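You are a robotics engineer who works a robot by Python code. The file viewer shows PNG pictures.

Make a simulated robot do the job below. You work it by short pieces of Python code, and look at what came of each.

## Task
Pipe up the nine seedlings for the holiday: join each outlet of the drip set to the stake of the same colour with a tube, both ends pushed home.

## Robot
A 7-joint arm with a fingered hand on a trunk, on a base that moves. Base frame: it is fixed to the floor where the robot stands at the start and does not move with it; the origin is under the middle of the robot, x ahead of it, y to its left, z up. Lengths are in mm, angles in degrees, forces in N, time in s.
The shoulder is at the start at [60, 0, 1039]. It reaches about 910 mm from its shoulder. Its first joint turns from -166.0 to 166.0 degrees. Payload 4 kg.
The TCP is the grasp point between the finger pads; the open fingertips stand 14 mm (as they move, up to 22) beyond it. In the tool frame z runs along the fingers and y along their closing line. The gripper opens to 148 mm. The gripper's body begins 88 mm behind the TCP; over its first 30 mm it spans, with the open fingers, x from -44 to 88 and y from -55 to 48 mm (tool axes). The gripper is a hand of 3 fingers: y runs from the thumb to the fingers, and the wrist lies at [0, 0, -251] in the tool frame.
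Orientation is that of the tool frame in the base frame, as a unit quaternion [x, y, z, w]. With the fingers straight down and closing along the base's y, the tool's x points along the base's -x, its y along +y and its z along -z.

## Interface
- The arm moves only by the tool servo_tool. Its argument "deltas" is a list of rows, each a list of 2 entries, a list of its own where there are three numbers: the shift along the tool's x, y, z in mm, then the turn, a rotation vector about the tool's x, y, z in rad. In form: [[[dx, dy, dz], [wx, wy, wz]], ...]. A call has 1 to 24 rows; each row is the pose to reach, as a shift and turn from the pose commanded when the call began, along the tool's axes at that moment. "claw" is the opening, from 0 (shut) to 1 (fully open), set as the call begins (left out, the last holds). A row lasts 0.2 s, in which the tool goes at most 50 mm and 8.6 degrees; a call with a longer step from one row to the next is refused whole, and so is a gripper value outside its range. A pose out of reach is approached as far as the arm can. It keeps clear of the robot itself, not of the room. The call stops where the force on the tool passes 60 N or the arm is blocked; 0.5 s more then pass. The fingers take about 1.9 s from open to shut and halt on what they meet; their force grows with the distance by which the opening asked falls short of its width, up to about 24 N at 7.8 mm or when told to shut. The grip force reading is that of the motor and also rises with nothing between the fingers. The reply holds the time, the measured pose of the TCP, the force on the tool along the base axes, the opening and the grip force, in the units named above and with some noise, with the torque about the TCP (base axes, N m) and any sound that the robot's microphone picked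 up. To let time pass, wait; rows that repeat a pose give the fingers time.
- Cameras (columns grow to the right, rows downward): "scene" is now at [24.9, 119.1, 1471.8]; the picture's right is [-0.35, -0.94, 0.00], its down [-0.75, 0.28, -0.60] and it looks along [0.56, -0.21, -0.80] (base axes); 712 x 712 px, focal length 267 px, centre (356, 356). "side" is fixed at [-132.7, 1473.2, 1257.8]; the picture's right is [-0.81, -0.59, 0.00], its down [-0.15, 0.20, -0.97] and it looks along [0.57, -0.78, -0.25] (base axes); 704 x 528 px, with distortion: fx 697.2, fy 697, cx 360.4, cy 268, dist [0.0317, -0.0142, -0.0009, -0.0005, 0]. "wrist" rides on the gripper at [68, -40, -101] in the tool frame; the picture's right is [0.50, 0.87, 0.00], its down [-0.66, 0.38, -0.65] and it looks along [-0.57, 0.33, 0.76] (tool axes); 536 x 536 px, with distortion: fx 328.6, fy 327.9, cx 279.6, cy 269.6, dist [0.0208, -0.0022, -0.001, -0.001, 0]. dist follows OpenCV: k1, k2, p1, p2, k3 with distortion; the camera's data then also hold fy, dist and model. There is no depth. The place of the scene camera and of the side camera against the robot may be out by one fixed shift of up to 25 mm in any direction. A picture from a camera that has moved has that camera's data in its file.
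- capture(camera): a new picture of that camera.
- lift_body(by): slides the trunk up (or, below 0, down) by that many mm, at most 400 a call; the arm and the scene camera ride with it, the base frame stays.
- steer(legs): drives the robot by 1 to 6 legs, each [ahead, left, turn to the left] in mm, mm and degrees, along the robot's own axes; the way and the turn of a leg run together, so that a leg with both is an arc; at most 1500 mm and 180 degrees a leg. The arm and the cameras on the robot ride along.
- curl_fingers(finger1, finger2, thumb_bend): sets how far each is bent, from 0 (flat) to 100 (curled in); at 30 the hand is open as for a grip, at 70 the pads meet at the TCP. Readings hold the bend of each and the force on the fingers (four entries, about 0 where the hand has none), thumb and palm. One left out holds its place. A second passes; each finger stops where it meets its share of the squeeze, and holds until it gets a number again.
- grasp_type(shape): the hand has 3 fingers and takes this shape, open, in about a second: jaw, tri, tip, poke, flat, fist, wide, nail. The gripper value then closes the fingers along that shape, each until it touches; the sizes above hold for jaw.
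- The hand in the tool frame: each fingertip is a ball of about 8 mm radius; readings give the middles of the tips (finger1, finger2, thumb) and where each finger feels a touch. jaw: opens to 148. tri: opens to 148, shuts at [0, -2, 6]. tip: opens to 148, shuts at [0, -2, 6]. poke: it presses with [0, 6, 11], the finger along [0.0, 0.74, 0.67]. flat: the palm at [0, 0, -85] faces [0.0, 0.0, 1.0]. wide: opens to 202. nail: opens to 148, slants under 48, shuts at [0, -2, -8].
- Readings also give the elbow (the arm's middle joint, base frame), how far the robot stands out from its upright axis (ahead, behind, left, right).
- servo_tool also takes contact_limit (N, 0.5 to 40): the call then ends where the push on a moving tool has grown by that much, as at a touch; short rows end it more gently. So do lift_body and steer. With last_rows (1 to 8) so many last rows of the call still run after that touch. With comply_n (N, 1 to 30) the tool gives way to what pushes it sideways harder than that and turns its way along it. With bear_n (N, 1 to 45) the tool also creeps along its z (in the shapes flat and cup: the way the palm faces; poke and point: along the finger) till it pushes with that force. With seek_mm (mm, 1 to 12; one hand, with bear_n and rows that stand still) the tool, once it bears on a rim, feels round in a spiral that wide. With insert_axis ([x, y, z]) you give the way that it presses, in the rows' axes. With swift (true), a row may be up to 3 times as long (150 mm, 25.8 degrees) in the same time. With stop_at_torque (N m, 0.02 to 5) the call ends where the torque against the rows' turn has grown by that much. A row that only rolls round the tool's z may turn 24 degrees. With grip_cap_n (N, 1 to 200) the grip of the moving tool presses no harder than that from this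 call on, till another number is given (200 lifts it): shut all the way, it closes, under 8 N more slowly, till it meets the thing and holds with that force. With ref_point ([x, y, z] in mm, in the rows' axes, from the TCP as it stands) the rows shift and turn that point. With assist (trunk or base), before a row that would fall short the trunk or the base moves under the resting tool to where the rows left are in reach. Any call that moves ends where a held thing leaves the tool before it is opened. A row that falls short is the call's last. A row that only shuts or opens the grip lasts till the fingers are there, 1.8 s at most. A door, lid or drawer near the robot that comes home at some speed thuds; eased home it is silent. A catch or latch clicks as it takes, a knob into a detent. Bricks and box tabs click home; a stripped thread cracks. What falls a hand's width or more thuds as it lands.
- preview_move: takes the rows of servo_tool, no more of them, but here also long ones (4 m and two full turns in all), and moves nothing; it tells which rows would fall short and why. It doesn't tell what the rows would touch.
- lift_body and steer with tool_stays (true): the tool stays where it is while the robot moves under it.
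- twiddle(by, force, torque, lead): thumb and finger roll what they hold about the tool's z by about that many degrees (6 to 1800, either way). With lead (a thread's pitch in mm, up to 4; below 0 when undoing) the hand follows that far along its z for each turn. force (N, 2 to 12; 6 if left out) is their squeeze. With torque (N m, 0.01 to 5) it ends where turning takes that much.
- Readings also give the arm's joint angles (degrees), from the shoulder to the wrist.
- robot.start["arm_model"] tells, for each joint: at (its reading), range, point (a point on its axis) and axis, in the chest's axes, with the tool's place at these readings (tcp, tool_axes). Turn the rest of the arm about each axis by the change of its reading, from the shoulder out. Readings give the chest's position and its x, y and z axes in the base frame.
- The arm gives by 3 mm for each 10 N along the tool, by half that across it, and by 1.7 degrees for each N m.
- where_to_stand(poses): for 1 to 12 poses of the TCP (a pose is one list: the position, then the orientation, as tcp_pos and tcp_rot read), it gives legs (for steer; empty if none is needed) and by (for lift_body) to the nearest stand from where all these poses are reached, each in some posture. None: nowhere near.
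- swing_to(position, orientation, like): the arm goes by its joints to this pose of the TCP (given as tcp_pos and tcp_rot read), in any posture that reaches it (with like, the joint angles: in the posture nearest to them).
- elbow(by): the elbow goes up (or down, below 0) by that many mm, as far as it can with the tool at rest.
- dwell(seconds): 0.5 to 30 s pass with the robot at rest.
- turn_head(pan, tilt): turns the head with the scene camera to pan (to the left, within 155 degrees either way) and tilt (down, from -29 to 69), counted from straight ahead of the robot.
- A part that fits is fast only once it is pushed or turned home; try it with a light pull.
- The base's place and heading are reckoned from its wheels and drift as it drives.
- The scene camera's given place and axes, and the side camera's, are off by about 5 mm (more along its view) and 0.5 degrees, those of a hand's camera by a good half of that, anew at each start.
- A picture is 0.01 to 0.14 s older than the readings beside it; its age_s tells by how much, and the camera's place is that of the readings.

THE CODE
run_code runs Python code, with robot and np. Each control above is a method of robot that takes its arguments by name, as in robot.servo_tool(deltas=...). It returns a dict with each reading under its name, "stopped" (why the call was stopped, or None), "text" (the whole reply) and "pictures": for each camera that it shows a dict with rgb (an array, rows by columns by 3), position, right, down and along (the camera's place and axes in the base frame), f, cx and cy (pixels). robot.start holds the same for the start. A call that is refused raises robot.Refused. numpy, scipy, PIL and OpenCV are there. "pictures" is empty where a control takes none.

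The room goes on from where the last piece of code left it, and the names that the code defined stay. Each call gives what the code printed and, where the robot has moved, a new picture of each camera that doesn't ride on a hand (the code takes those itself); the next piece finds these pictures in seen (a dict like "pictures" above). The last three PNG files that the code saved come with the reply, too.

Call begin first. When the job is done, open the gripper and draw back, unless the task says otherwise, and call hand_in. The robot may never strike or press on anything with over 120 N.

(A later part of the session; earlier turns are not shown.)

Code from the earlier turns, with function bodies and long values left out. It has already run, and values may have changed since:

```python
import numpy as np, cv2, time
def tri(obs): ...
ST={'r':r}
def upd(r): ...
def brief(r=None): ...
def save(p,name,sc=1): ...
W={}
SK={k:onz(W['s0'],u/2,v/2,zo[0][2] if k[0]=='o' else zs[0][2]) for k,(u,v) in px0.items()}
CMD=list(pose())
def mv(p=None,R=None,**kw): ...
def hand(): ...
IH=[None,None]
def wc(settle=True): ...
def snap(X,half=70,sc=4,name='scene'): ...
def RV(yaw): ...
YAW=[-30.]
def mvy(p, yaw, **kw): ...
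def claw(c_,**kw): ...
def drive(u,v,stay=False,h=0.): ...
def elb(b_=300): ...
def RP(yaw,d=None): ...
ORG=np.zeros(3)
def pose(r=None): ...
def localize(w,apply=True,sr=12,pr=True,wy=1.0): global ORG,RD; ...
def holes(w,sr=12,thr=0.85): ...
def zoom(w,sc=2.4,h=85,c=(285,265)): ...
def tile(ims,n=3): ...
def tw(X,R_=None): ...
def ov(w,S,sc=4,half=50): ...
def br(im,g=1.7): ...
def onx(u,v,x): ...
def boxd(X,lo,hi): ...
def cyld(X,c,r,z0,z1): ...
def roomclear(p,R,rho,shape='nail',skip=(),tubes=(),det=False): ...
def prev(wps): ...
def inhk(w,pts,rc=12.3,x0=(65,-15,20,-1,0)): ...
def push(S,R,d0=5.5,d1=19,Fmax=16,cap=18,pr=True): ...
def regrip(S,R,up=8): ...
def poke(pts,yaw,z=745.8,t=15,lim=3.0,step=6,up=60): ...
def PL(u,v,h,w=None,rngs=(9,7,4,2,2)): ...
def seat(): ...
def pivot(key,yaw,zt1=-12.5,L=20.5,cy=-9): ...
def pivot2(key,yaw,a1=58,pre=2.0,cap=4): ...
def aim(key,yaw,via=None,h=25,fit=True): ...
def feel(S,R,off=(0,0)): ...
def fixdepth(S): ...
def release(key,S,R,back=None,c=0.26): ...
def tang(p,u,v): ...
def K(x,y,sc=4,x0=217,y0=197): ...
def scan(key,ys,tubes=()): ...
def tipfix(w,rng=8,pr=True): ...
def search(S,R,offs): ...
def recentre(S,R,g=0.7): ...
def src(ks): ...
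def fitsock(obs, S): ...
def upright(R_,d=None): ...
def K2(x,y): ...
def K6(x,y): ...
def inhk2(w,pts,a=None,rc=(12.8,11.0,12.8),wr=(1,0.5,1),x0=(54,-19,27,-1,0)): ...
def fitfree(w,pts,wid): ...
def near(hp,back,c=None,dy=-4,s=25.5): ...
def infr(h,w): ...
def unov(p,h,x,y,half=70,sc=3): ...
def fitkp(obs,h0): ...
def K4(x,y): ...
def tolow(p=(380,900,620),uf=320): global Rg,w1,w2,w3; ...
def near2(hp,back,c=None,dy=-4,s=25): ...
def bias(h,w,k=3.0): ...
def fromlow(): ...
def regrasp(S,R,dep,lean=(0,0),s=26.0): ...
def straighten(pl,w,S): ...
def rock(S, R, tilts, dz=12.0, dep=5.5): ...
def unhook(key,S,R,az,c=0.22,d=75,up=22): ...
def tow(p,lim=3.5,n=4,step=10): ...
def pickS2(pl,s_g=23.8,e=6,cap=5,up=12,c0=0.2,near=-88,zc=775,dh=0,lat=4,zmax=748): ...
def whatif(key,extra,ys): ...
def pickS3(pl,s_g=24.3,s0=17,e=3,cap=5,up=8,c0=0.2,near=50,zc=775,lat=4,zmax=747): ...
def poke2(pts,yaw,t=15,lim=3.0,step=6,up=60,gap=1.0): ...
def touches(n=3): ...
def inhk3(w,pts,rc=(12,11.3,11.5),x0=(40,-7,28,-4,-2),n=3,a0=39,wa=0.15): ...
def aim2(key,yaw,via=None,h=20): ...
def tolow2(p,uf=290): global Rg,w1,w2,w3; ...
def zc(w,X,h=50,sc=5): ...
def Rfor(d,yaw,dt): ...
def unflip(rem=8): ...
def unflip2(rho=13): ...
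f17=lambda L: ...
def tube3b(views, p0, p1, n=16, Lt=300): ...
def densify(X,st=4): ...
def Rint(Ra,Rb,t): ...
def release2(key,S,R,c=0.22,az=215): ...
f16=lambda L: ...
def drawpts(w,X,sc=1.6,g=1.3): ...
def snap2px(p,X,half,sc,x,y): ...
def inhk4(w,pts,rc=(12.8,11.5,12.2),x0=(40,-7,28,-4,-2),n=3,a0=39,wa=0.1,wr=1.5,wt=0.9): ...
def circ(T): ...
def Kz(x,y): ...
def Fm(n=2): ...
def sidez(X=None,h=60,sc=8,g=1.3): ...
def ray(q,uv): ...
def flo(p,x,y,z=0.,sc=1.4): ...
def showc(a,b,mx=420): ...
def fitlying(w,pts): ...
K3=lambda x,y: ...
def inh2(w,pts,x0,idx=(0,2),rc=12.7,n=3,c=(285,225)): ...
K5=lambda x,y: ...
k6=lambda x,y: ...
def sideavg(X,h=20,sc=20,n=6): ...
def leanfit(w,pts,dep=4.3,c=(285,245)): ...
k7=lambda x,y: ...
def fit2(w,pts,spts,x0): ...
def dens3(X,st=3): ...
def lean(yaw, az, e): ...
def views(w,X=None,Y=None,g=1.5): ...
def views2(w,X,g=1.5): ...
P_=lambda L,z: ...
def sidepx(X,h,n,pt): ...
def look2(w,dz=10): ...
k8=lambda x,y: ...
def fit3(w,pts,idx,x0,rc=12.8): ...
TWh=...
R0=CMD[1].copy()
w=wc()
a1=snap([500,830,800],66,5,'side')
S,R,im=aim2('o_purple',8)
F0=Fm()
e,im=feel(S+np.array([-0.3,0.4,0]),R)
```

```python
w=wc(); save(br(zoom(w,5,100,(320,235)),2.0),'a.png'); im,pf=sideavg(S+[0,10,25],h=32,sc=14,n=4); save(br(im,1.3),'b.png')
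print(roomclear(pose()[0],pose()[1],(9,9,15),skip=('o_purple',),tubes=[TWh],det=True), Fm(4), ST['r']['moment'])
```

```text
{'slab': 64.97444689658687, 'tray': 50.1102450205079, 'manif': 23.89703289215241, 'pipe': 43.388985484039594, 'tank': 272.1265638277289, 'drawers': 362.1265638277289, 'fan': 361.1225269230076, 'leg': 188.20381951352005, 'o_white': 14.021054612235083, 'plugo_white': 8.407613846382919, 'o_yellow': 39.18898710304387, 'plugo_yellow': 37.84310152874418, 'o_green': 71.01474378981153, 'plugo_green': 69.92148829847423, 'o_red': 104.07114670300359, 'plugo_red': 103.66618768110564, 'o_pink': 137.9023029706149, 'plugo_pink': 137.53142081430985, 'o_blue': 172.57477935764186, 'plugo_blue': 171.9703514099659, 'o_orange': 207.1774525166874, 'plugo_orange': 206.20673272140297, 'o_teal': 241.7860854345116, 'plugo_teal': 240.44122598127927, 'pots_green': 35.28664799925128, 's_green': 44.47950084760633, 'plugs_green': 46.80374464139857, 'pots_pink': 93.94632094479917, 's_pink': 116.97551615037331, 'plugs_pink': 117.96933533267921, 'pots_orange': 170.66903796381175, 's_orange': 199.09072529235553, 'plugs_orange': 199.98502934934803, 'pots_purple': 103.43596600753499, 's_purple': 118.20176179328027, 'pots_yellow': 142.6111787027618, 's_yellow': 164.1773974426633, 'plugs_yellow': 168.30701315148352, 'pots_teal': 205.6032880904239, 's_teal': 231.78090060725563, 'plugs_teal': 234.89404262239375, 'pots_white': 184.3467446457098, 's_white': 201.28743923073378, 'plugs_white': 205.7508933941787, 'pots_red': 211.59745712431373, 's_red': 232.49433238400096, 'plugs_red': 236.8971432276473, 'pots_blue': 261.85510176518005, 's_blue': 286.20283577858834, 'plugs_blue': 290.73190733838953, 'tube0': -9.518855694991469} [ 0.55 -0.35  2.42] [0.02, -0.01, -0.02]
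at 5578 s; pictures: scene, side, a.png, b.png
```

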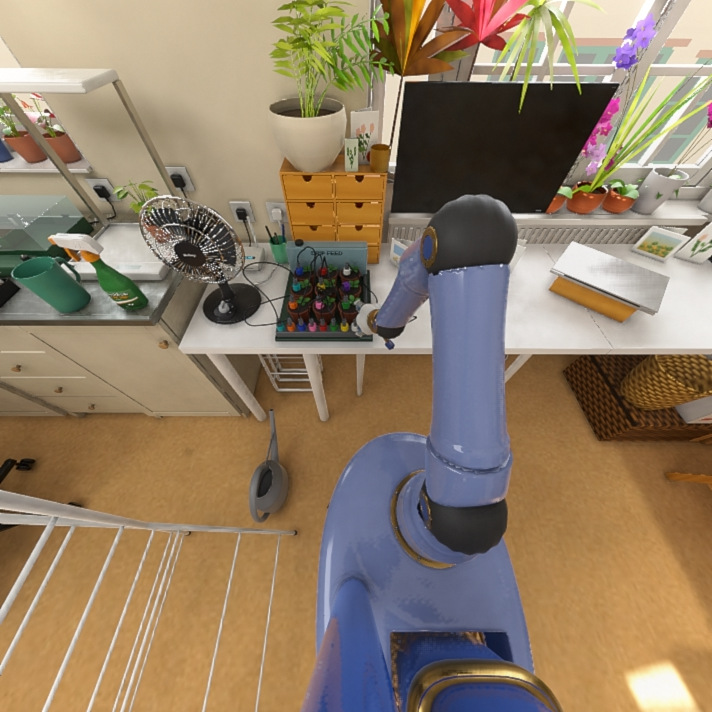

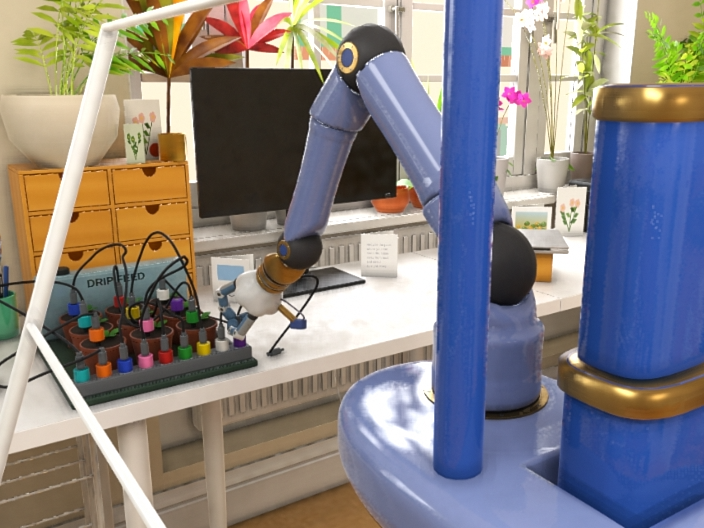

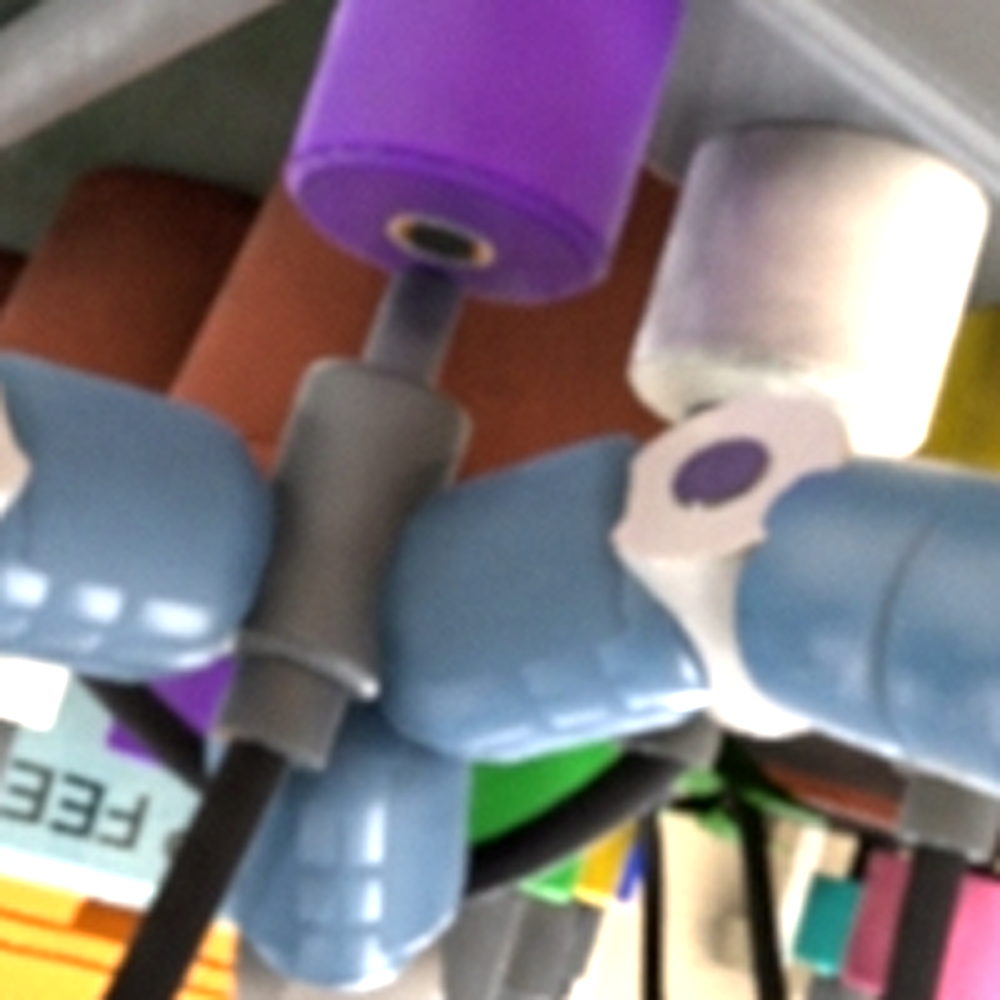

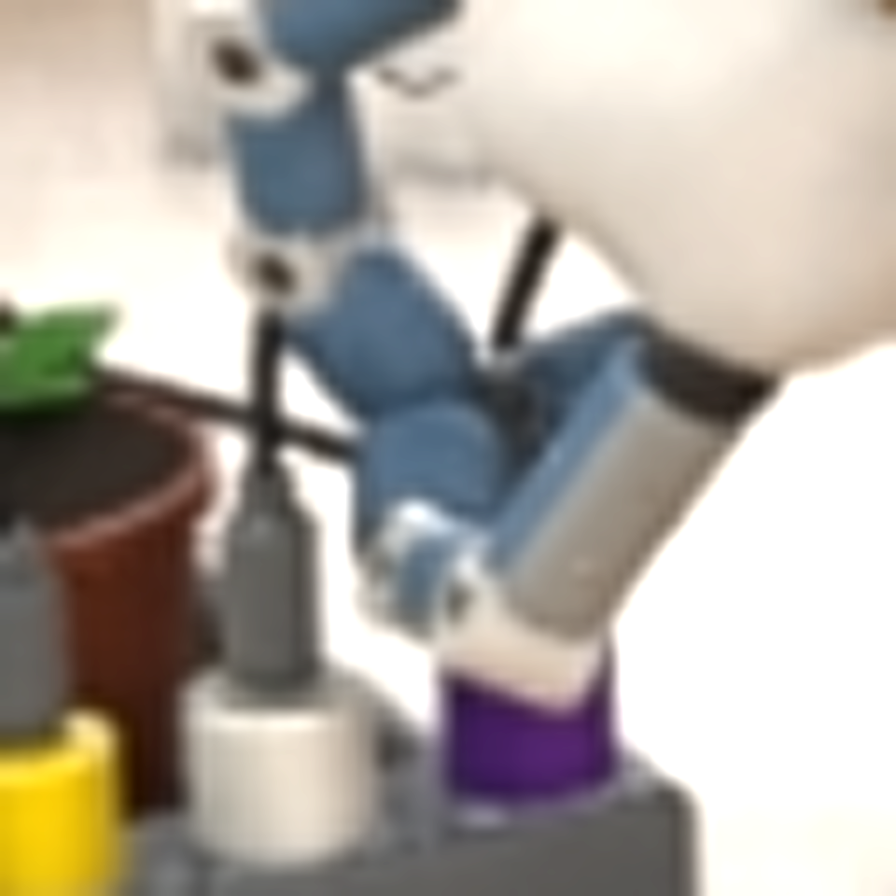

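```python
ims=[]
for dz in (-1.5,-4):
    r=mv(S+[0,0.3,dz],R,ref=IH[0],step=0.8,hold=1,quiet=True); w=wc(); print(tw(IH[0])-S,Fm(2)); hand(); ims.append(br(ov(w,S,5),2.0))
save(tile(ims,2),'a.png')
```

```text
[ 1.07 -0.25  1.41] [ 1.05 -1.77  8.5 ]
  tips [[6.1, 6.7, -10.3], [-8.0, 5.3, -10.1], [-0.2, -13.9, -7.9]] ff [10.3, 10.9, 0.0, 0.0, 15.4, 0.0] gf 12.3 touch [[4.2, 2.9, -8.9], [-3.0, 2.0, -8.3], [1.2, -10.2, -6.8]] F [ 0.72 -1.54  8.1 ]
[-0.16 -2.44 -1.03] [ 0.62 -0.98 12.9 ]
  tips [[5.3, 7.7, -10.0], [-7.6, 3.8, -11.2], [-0.2, -13.9, -7.9]] ff [10.8, 13.1, 0.1, 0.0, 15.7, 0.1] gf 12.2 touch [[3.9, 2.7, -9.7], [-4.2, 2.2, -9.4], [0.0, -9.4, -8.2]] F [ 0.68 -1.23 12.7 ]
at 5589 s; pictures: scene, side, a.png
```

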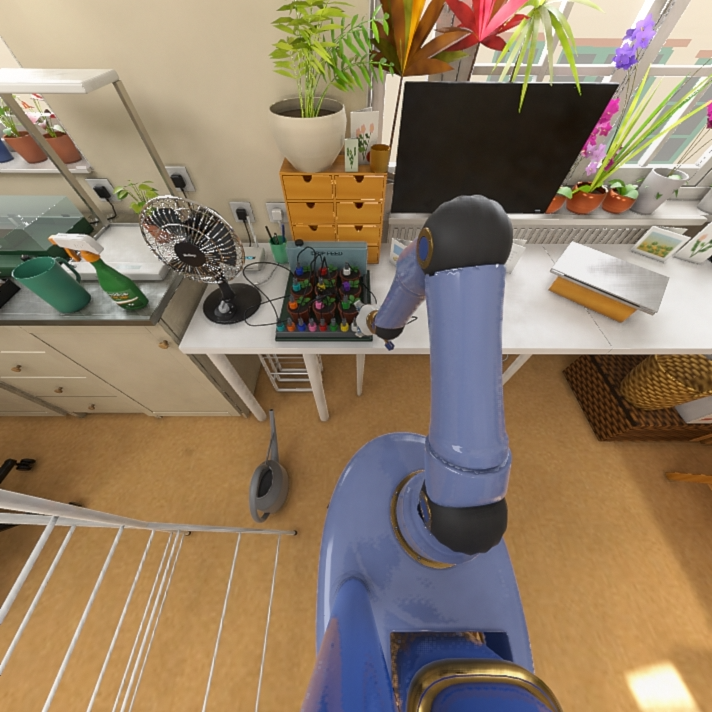

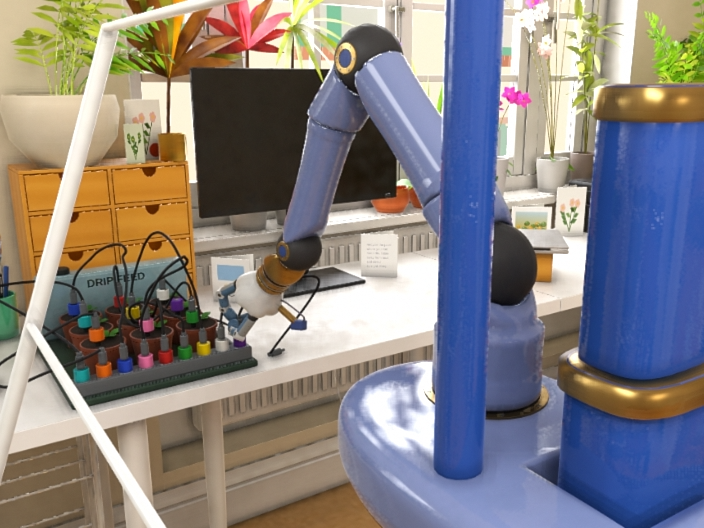

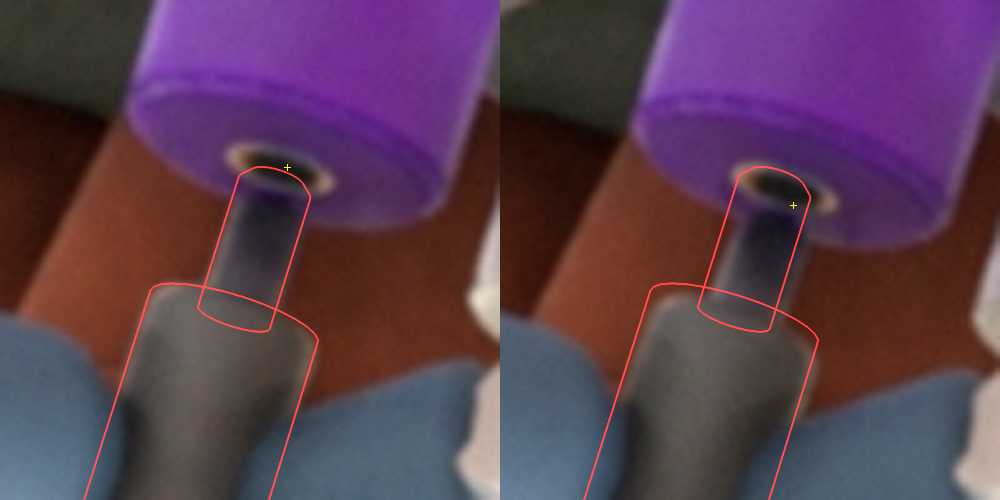

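```python
mv(S+[0,0,8],R,ref=IH[0],step=2,quiet=True); print(Fm()); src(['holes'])
obs=[]
for d in ([-12,-5,10],[-5,-35,14],[-10,-10,35],[10,-30,45]):
    mv(S+np.array(d),R,ref=IH[0],step=6,quiet=True,contact_limit=4); w=wc(); o=[h_ for h_ in holes(w,14) if h_[0]=='o_purple']
    if o: obs.append((w,*o[0][1]))
print(len(obs),tri(obs),S); hand()
save(br(zoom(w,4,75,(285,245)),1.8),'b.png')
```

```text
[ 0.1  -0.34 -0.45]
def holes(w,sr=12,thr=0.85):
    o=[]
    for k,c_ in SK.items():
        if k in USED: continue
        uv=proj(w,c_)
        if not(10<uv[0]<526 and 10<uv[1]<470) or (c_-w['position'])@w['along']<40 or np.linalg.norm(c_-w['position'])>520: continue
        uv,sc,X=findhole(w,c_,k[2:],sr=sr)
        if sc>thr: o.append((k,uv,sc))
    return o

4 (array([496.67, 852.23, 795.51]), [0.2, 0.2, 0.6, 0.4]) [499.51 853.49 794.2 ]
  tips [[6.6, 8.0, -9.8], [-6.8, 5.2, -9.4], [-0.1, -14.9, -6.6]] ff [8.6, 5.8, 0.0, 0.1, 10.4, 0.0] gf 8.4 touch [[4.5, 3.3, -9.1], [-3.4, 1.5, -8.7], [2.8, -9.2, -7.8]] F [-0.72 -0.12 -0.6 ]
at 5603 s; pictures: scene, side, b.png
```

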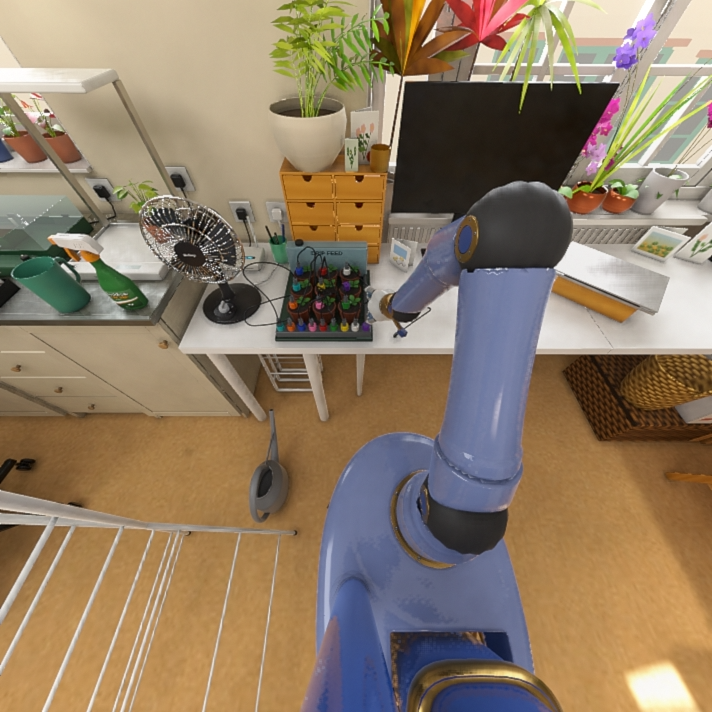

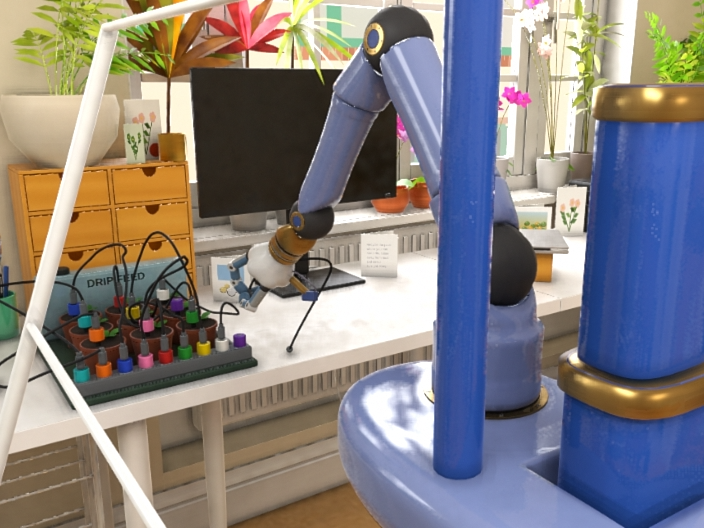

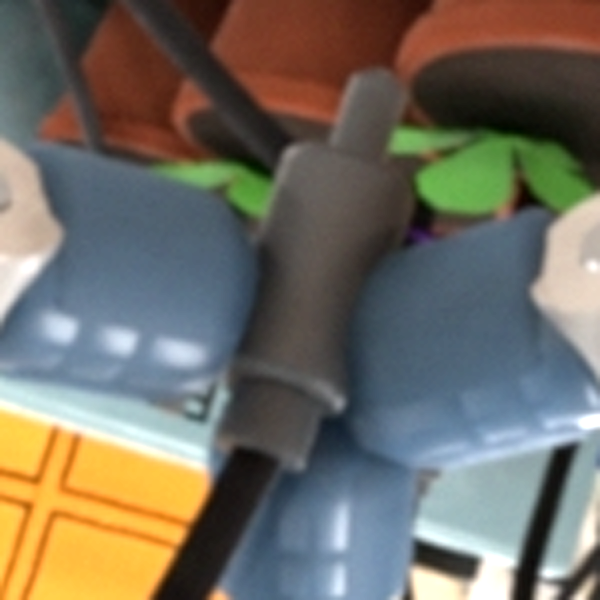

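```python
im=inhk4(w,[(0.5,K4(377,84)),(10.8,K4(349,178)),(32.3,K4(289,386)),(38.6,K4(263,456))],x0=(46,-7,29,-4,-2),a0=48,wa=0.1); save(im,'b.png')
Sx=tri(obs)[0]; dS=Sx-SK['o_purple']; ORG=ORG-dS; CMD[0]=CMD[0]-dS; print(dS,pose()[0]-CMD[0])
S=SK['o_purple']; R=RP(10); YAW[0]=10
print(roomclear(S-[0,0,11]-R@IH[0],R,(9,9,15),skip=('o_purple',)))
mv(S+[-14,-22,14],R,ref=IH[0],step=6,astep=2,quiet=True,contact_limit=4)
mv(S+[-3,-2,4],R,ref=IH[0],step=4,quiet=True,contact_limit=4)
mv(S+[0,0,3],R,ref=IH[0],step=2,quiet=True); w=wc(); x=localize(w,apply=False); F0=Fm(); print(F0,tw(IH[0])-S)
save(br(ov(w,S,6),2.0),'a.png')
```

```text
inhand tip [20.06 -4.06 14.89] d [ 0.59 -0.02  0.81] x [53.85 -2.19 30.8  -3.29 -2.51] res [ 0.1 -0.1 -0.1 -0.  -1.1  0.5  0.4 -0.6 -1.2 -0.4 -0.2 -0.   1.1  0.7  0.6] s [28.1 35.7 29. ] r [12.  11.2 12. ] dist 130.5
[-2.83 -1.26  1.31] [ 0.03 -0.35  0.04]
(4.5, 'plugo_white', 18)
no holes
[0.25 0.17 0.5 ] [-1.49 -0.12  3.34]
at 5616 s; pictures: scene, side, b.png, a.png
```

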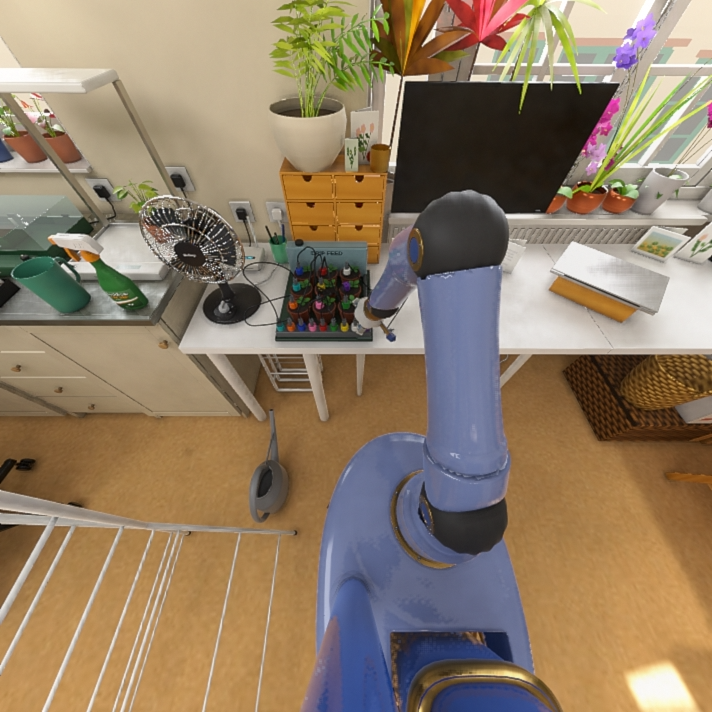

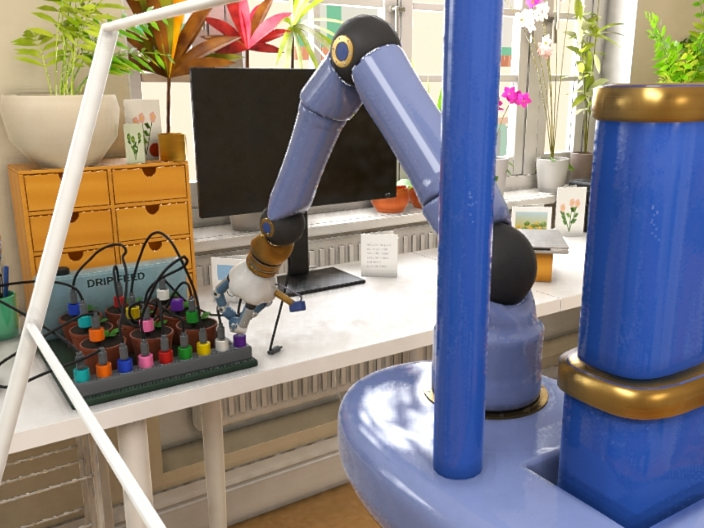

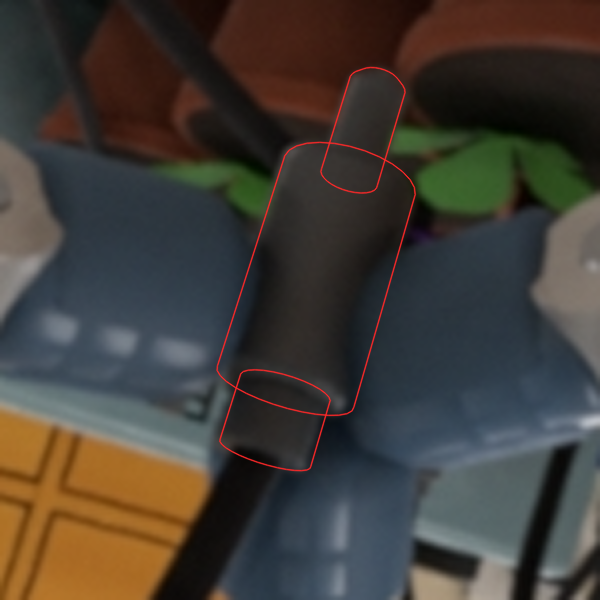

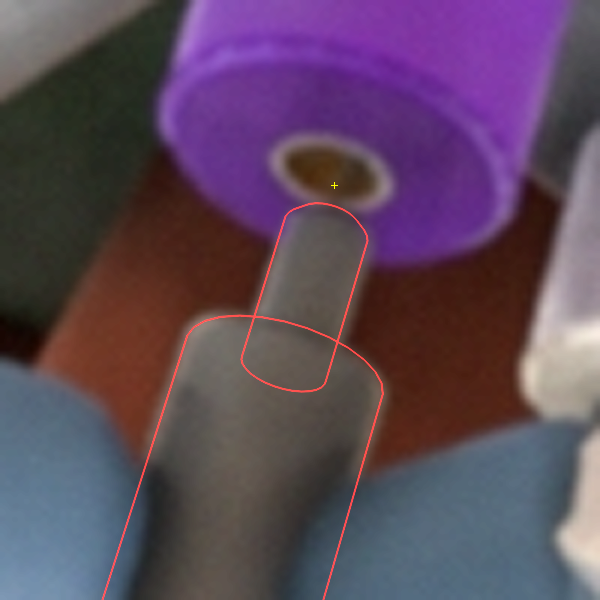

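```python
e,im=feel(S+np.array([-0.6,-0.4,0]),R); hand(); print(Fm(2)); save(br(ov(wc(),S,6),2.0),'a.png')
```

```text
t 5622.4 pos [506.68 857.92 815.63] F [-0.51 -0.57 -1.1 ] w 7.3 gf 11.7 q [-12, 34, 0, 117, -6, -7, -83] stop stopped in row 11: the force on the tool changed by as much as was asked; the commanded pose now lies on the row's line, as far along as the tool got 
tip [ 1.07 -0.13 -2.46] F [-0.51 -0.57 -1.1 ]
  tips [[6.6, 8.3, -8.7], [-6.8, 5.2, -9.4], [-0.2, -15.2, -6.7]] ff [8.9, 6.2, 0.0, 0.1, 10.8, 0.0] gf 9.0 touch [[5.2, 3.5, -8.8], [-1.9, 2.1, -8.4], [1.4, -9.7, -6.1]] F [0.14 0.4  1.  ]
[-0.84 -0.45  0.  ]
at 5625 s; pictures: scene, side, a.png
```

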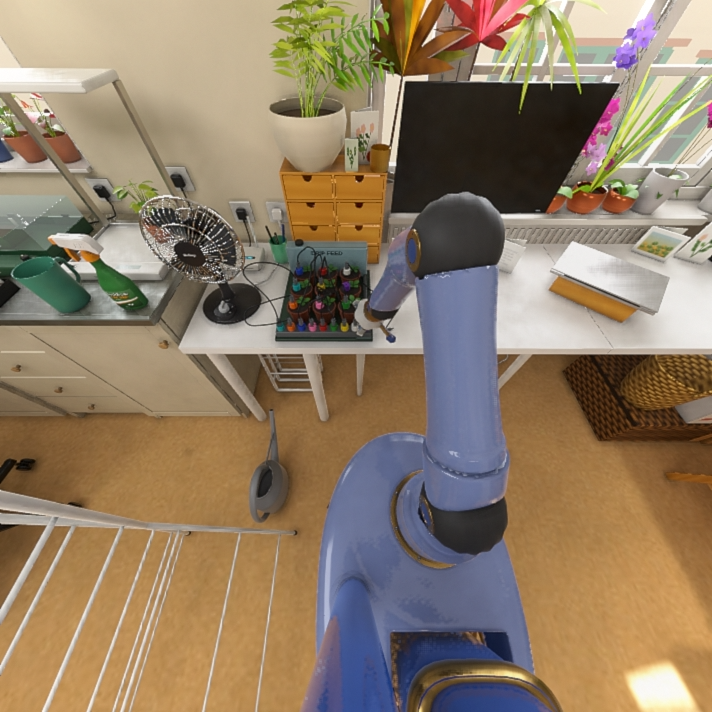

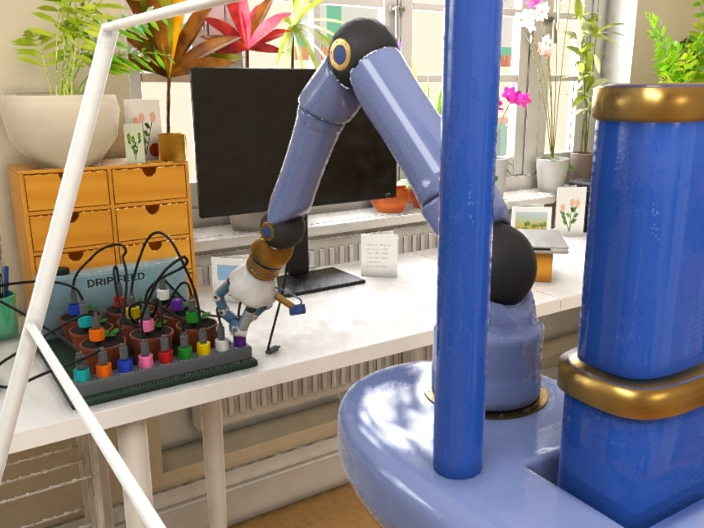

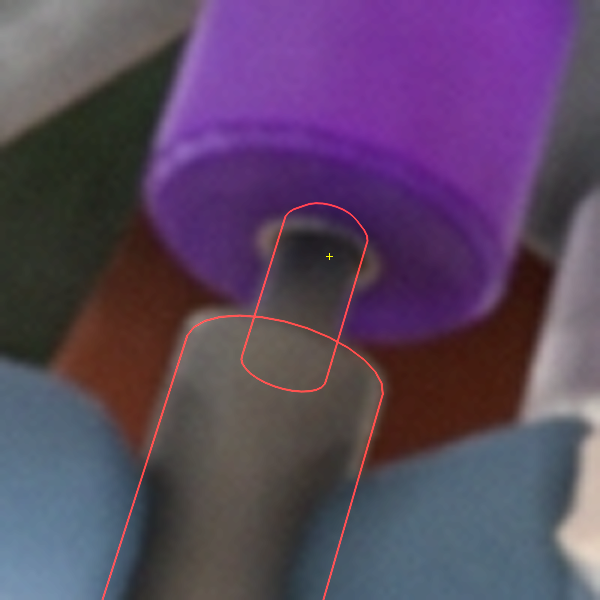

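```python
tipw=CMD[0]+CMD[1]@IH[0]; print(tipw-S)
S2=np.r_[tipw[:2]+[-0.6,-0.3],S[2]]
ok=push(S2,R,d0=4.5,cap=16)
w=wc(); save(tile([br(ov(w,S),1.8),br(zoom(w,2.4,85,(285,255)),1.8)],2),'a.png')
```

```text
[ 0.24 -0.72 -2.27]
['heard: snap']
snap [(4.5, -3.2, 3.3), (6.0, -3.8, 3.4), (7.5, -5.4, 5.3), (9.0, -6.0, 7.4), (10.5, -7.2, 8.5), (12.0, -9.0, 10.4), (13.5, -10.0, 7.8), (15.0, -12.5, 9.8)] F [ 1.49 -1.29  9.8 ]
  tips [[6.6, 7.8, -10.0], [-7.7, 5.4, -11.8], [0.3, -14.2, -6.1]] ff [15.3, 17.5, 0.1, 0.0, 19.2, 0.1] gf 15.5 touch [[2.9, 4.3, -9.4], [-2.0, 2.7, -9.7], [0.6, -9.3, -7.1]] F [ 1.49 -1.29  9.8 ]
at 5633 s; pictures: scene, side, a.png
```

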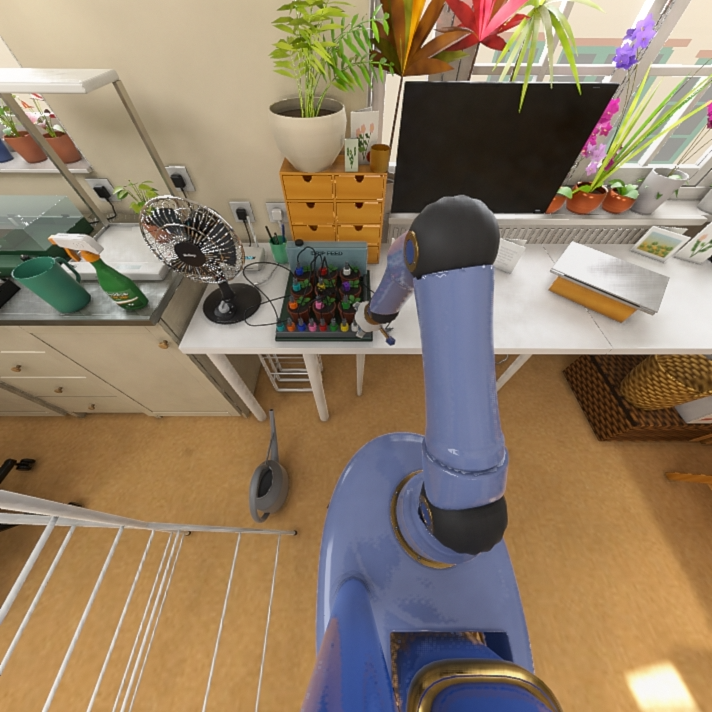

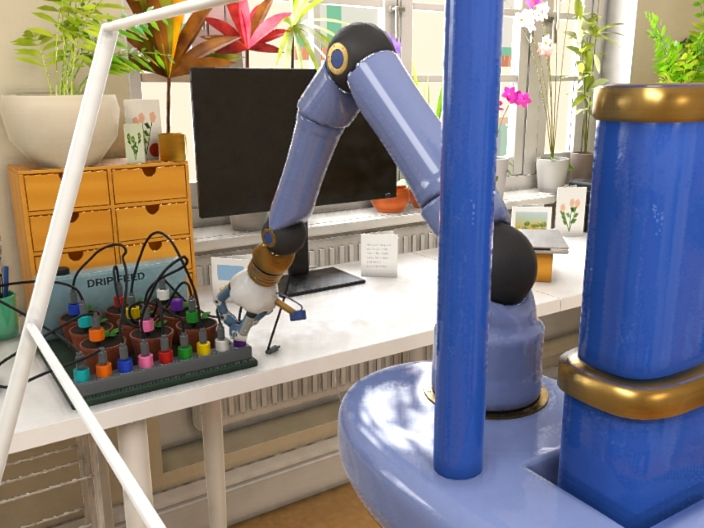

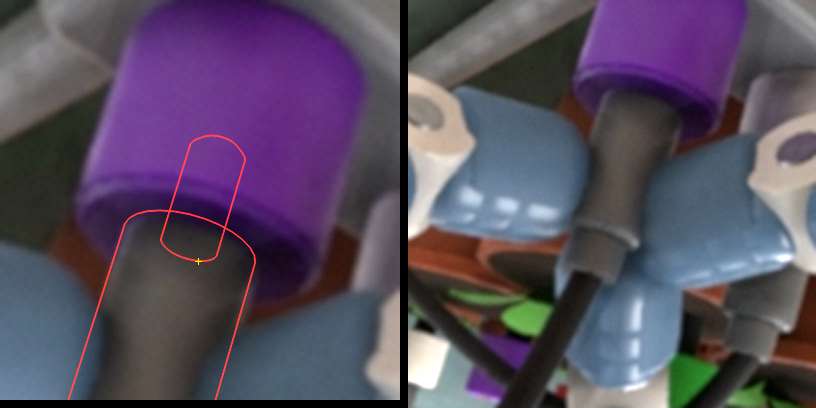

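```python
r=release2('o_purple',S2,R,az=200)
a1=snap([500,830,800],82,4,'side')
if not r['stopped']:
    R0=CMD[1].copy(); R1=RV(0)
    r=mv([385,790,900],Rint(R0,R1,0.3),step=12,astep=3,quiet=True,contact_limit=4); 
save(tile([a1,snap([500,800,800],82,4,'side')],2),'a.png'); save(br(wc()['rgb'],1.3),'b.png',1.4); brief()
```

```text
t 5642.4 pos [410.93 814.8  852.93] F [ 0.42  0.75 -0.6 ] w 33.2 gf 0.0 q [-4, 18, 3, 138, -13, -12, -80] stop None 
t 5645.7 pos [386.76 788.82 899.83] F [ 0.17 -0.36 -0.5 ] w 33.2 gf 0.1 q [27, 10, 33, 132, -10, 14, -83] stop None
at 5646 s; pictures: scene, side, a.png, b.png
```

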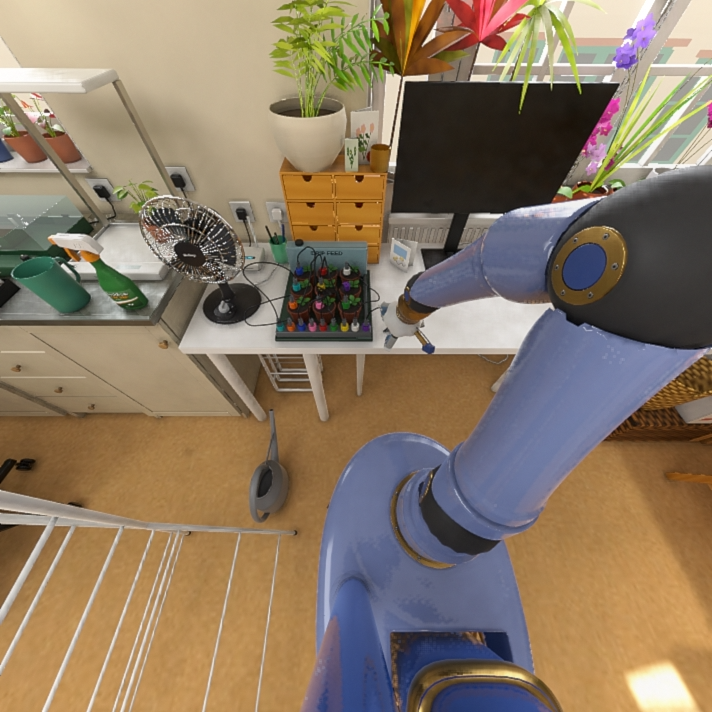

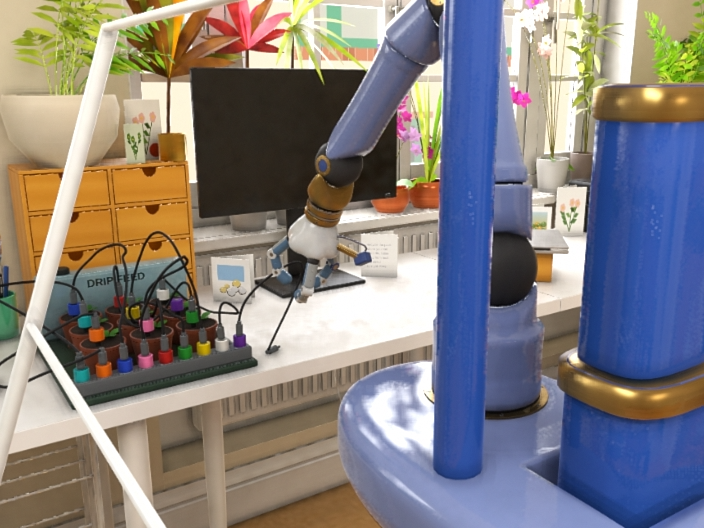

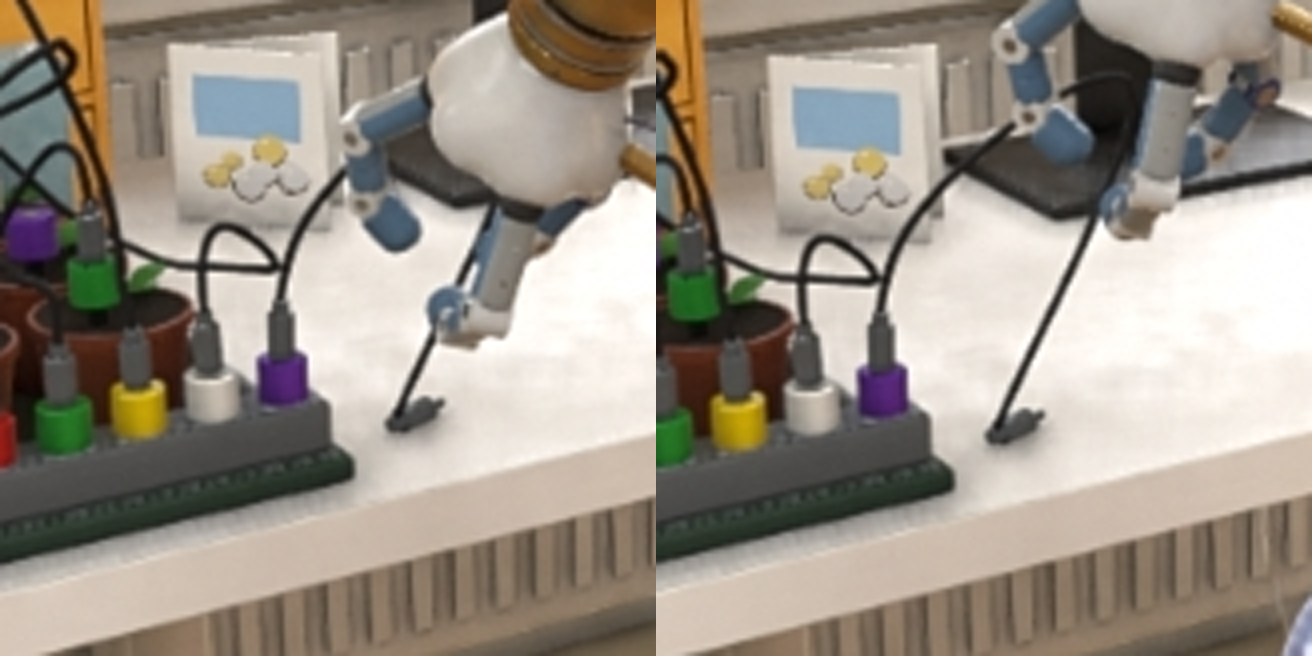

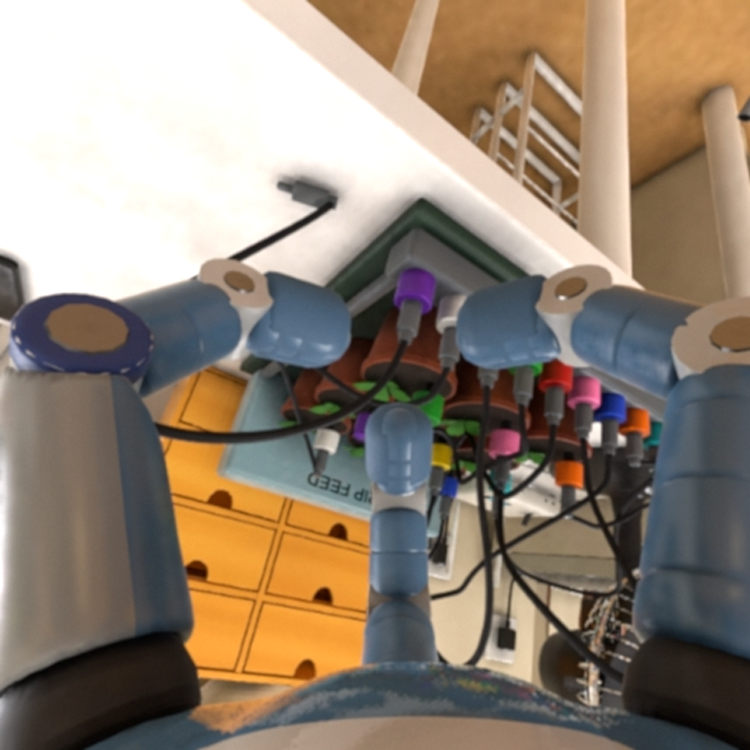

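```python
R1=RV(0); YAW[0]=0
r=mv([400,720,990],R1,step=15,astep=3,quiet=True); elb(200)
upd(robot.grasp_type(shape='tri'))
drive(-20,620,stay=True)
mvy([470,720,985],20,quiet=True,claw=0.9); claw(0.9); w1=wc(); localize(w1,apply=False)
mvy([560,700,985],70,quiet=True); w2=wc(); localize(w2); brief()
save(br(w1['rgb'],1.1),'a.png',1.6); save(br(w2['rgb'],1.1),'b.png',1.6); save(snap([510,760,820],80,6,'side'),'c.png')
```

```text
t 5648.4 pos [399.05 721.7  987.93] F [ 0.67 -0.02  0.5 ] w 33.2 gf 0.0 q [28, 18, 31, 98, -10, 66, -85] stop None 
base (array([-18.72, 617.21]), -0.43910248218194425) None
no holes
loc n 1 shift [-0.07 -4.15 -0.   -0.  ] res 0.0
t 5658.3 pos [561.03 704.2  987.64] F [ 0.17 -0.36  1.2 ] w 132.2 gf 0.1 q [17, 37, 44, 75, -26, 77, -135] stop None
at 5658 s; pictures: scene, side, a.png, b.png, c.png
```

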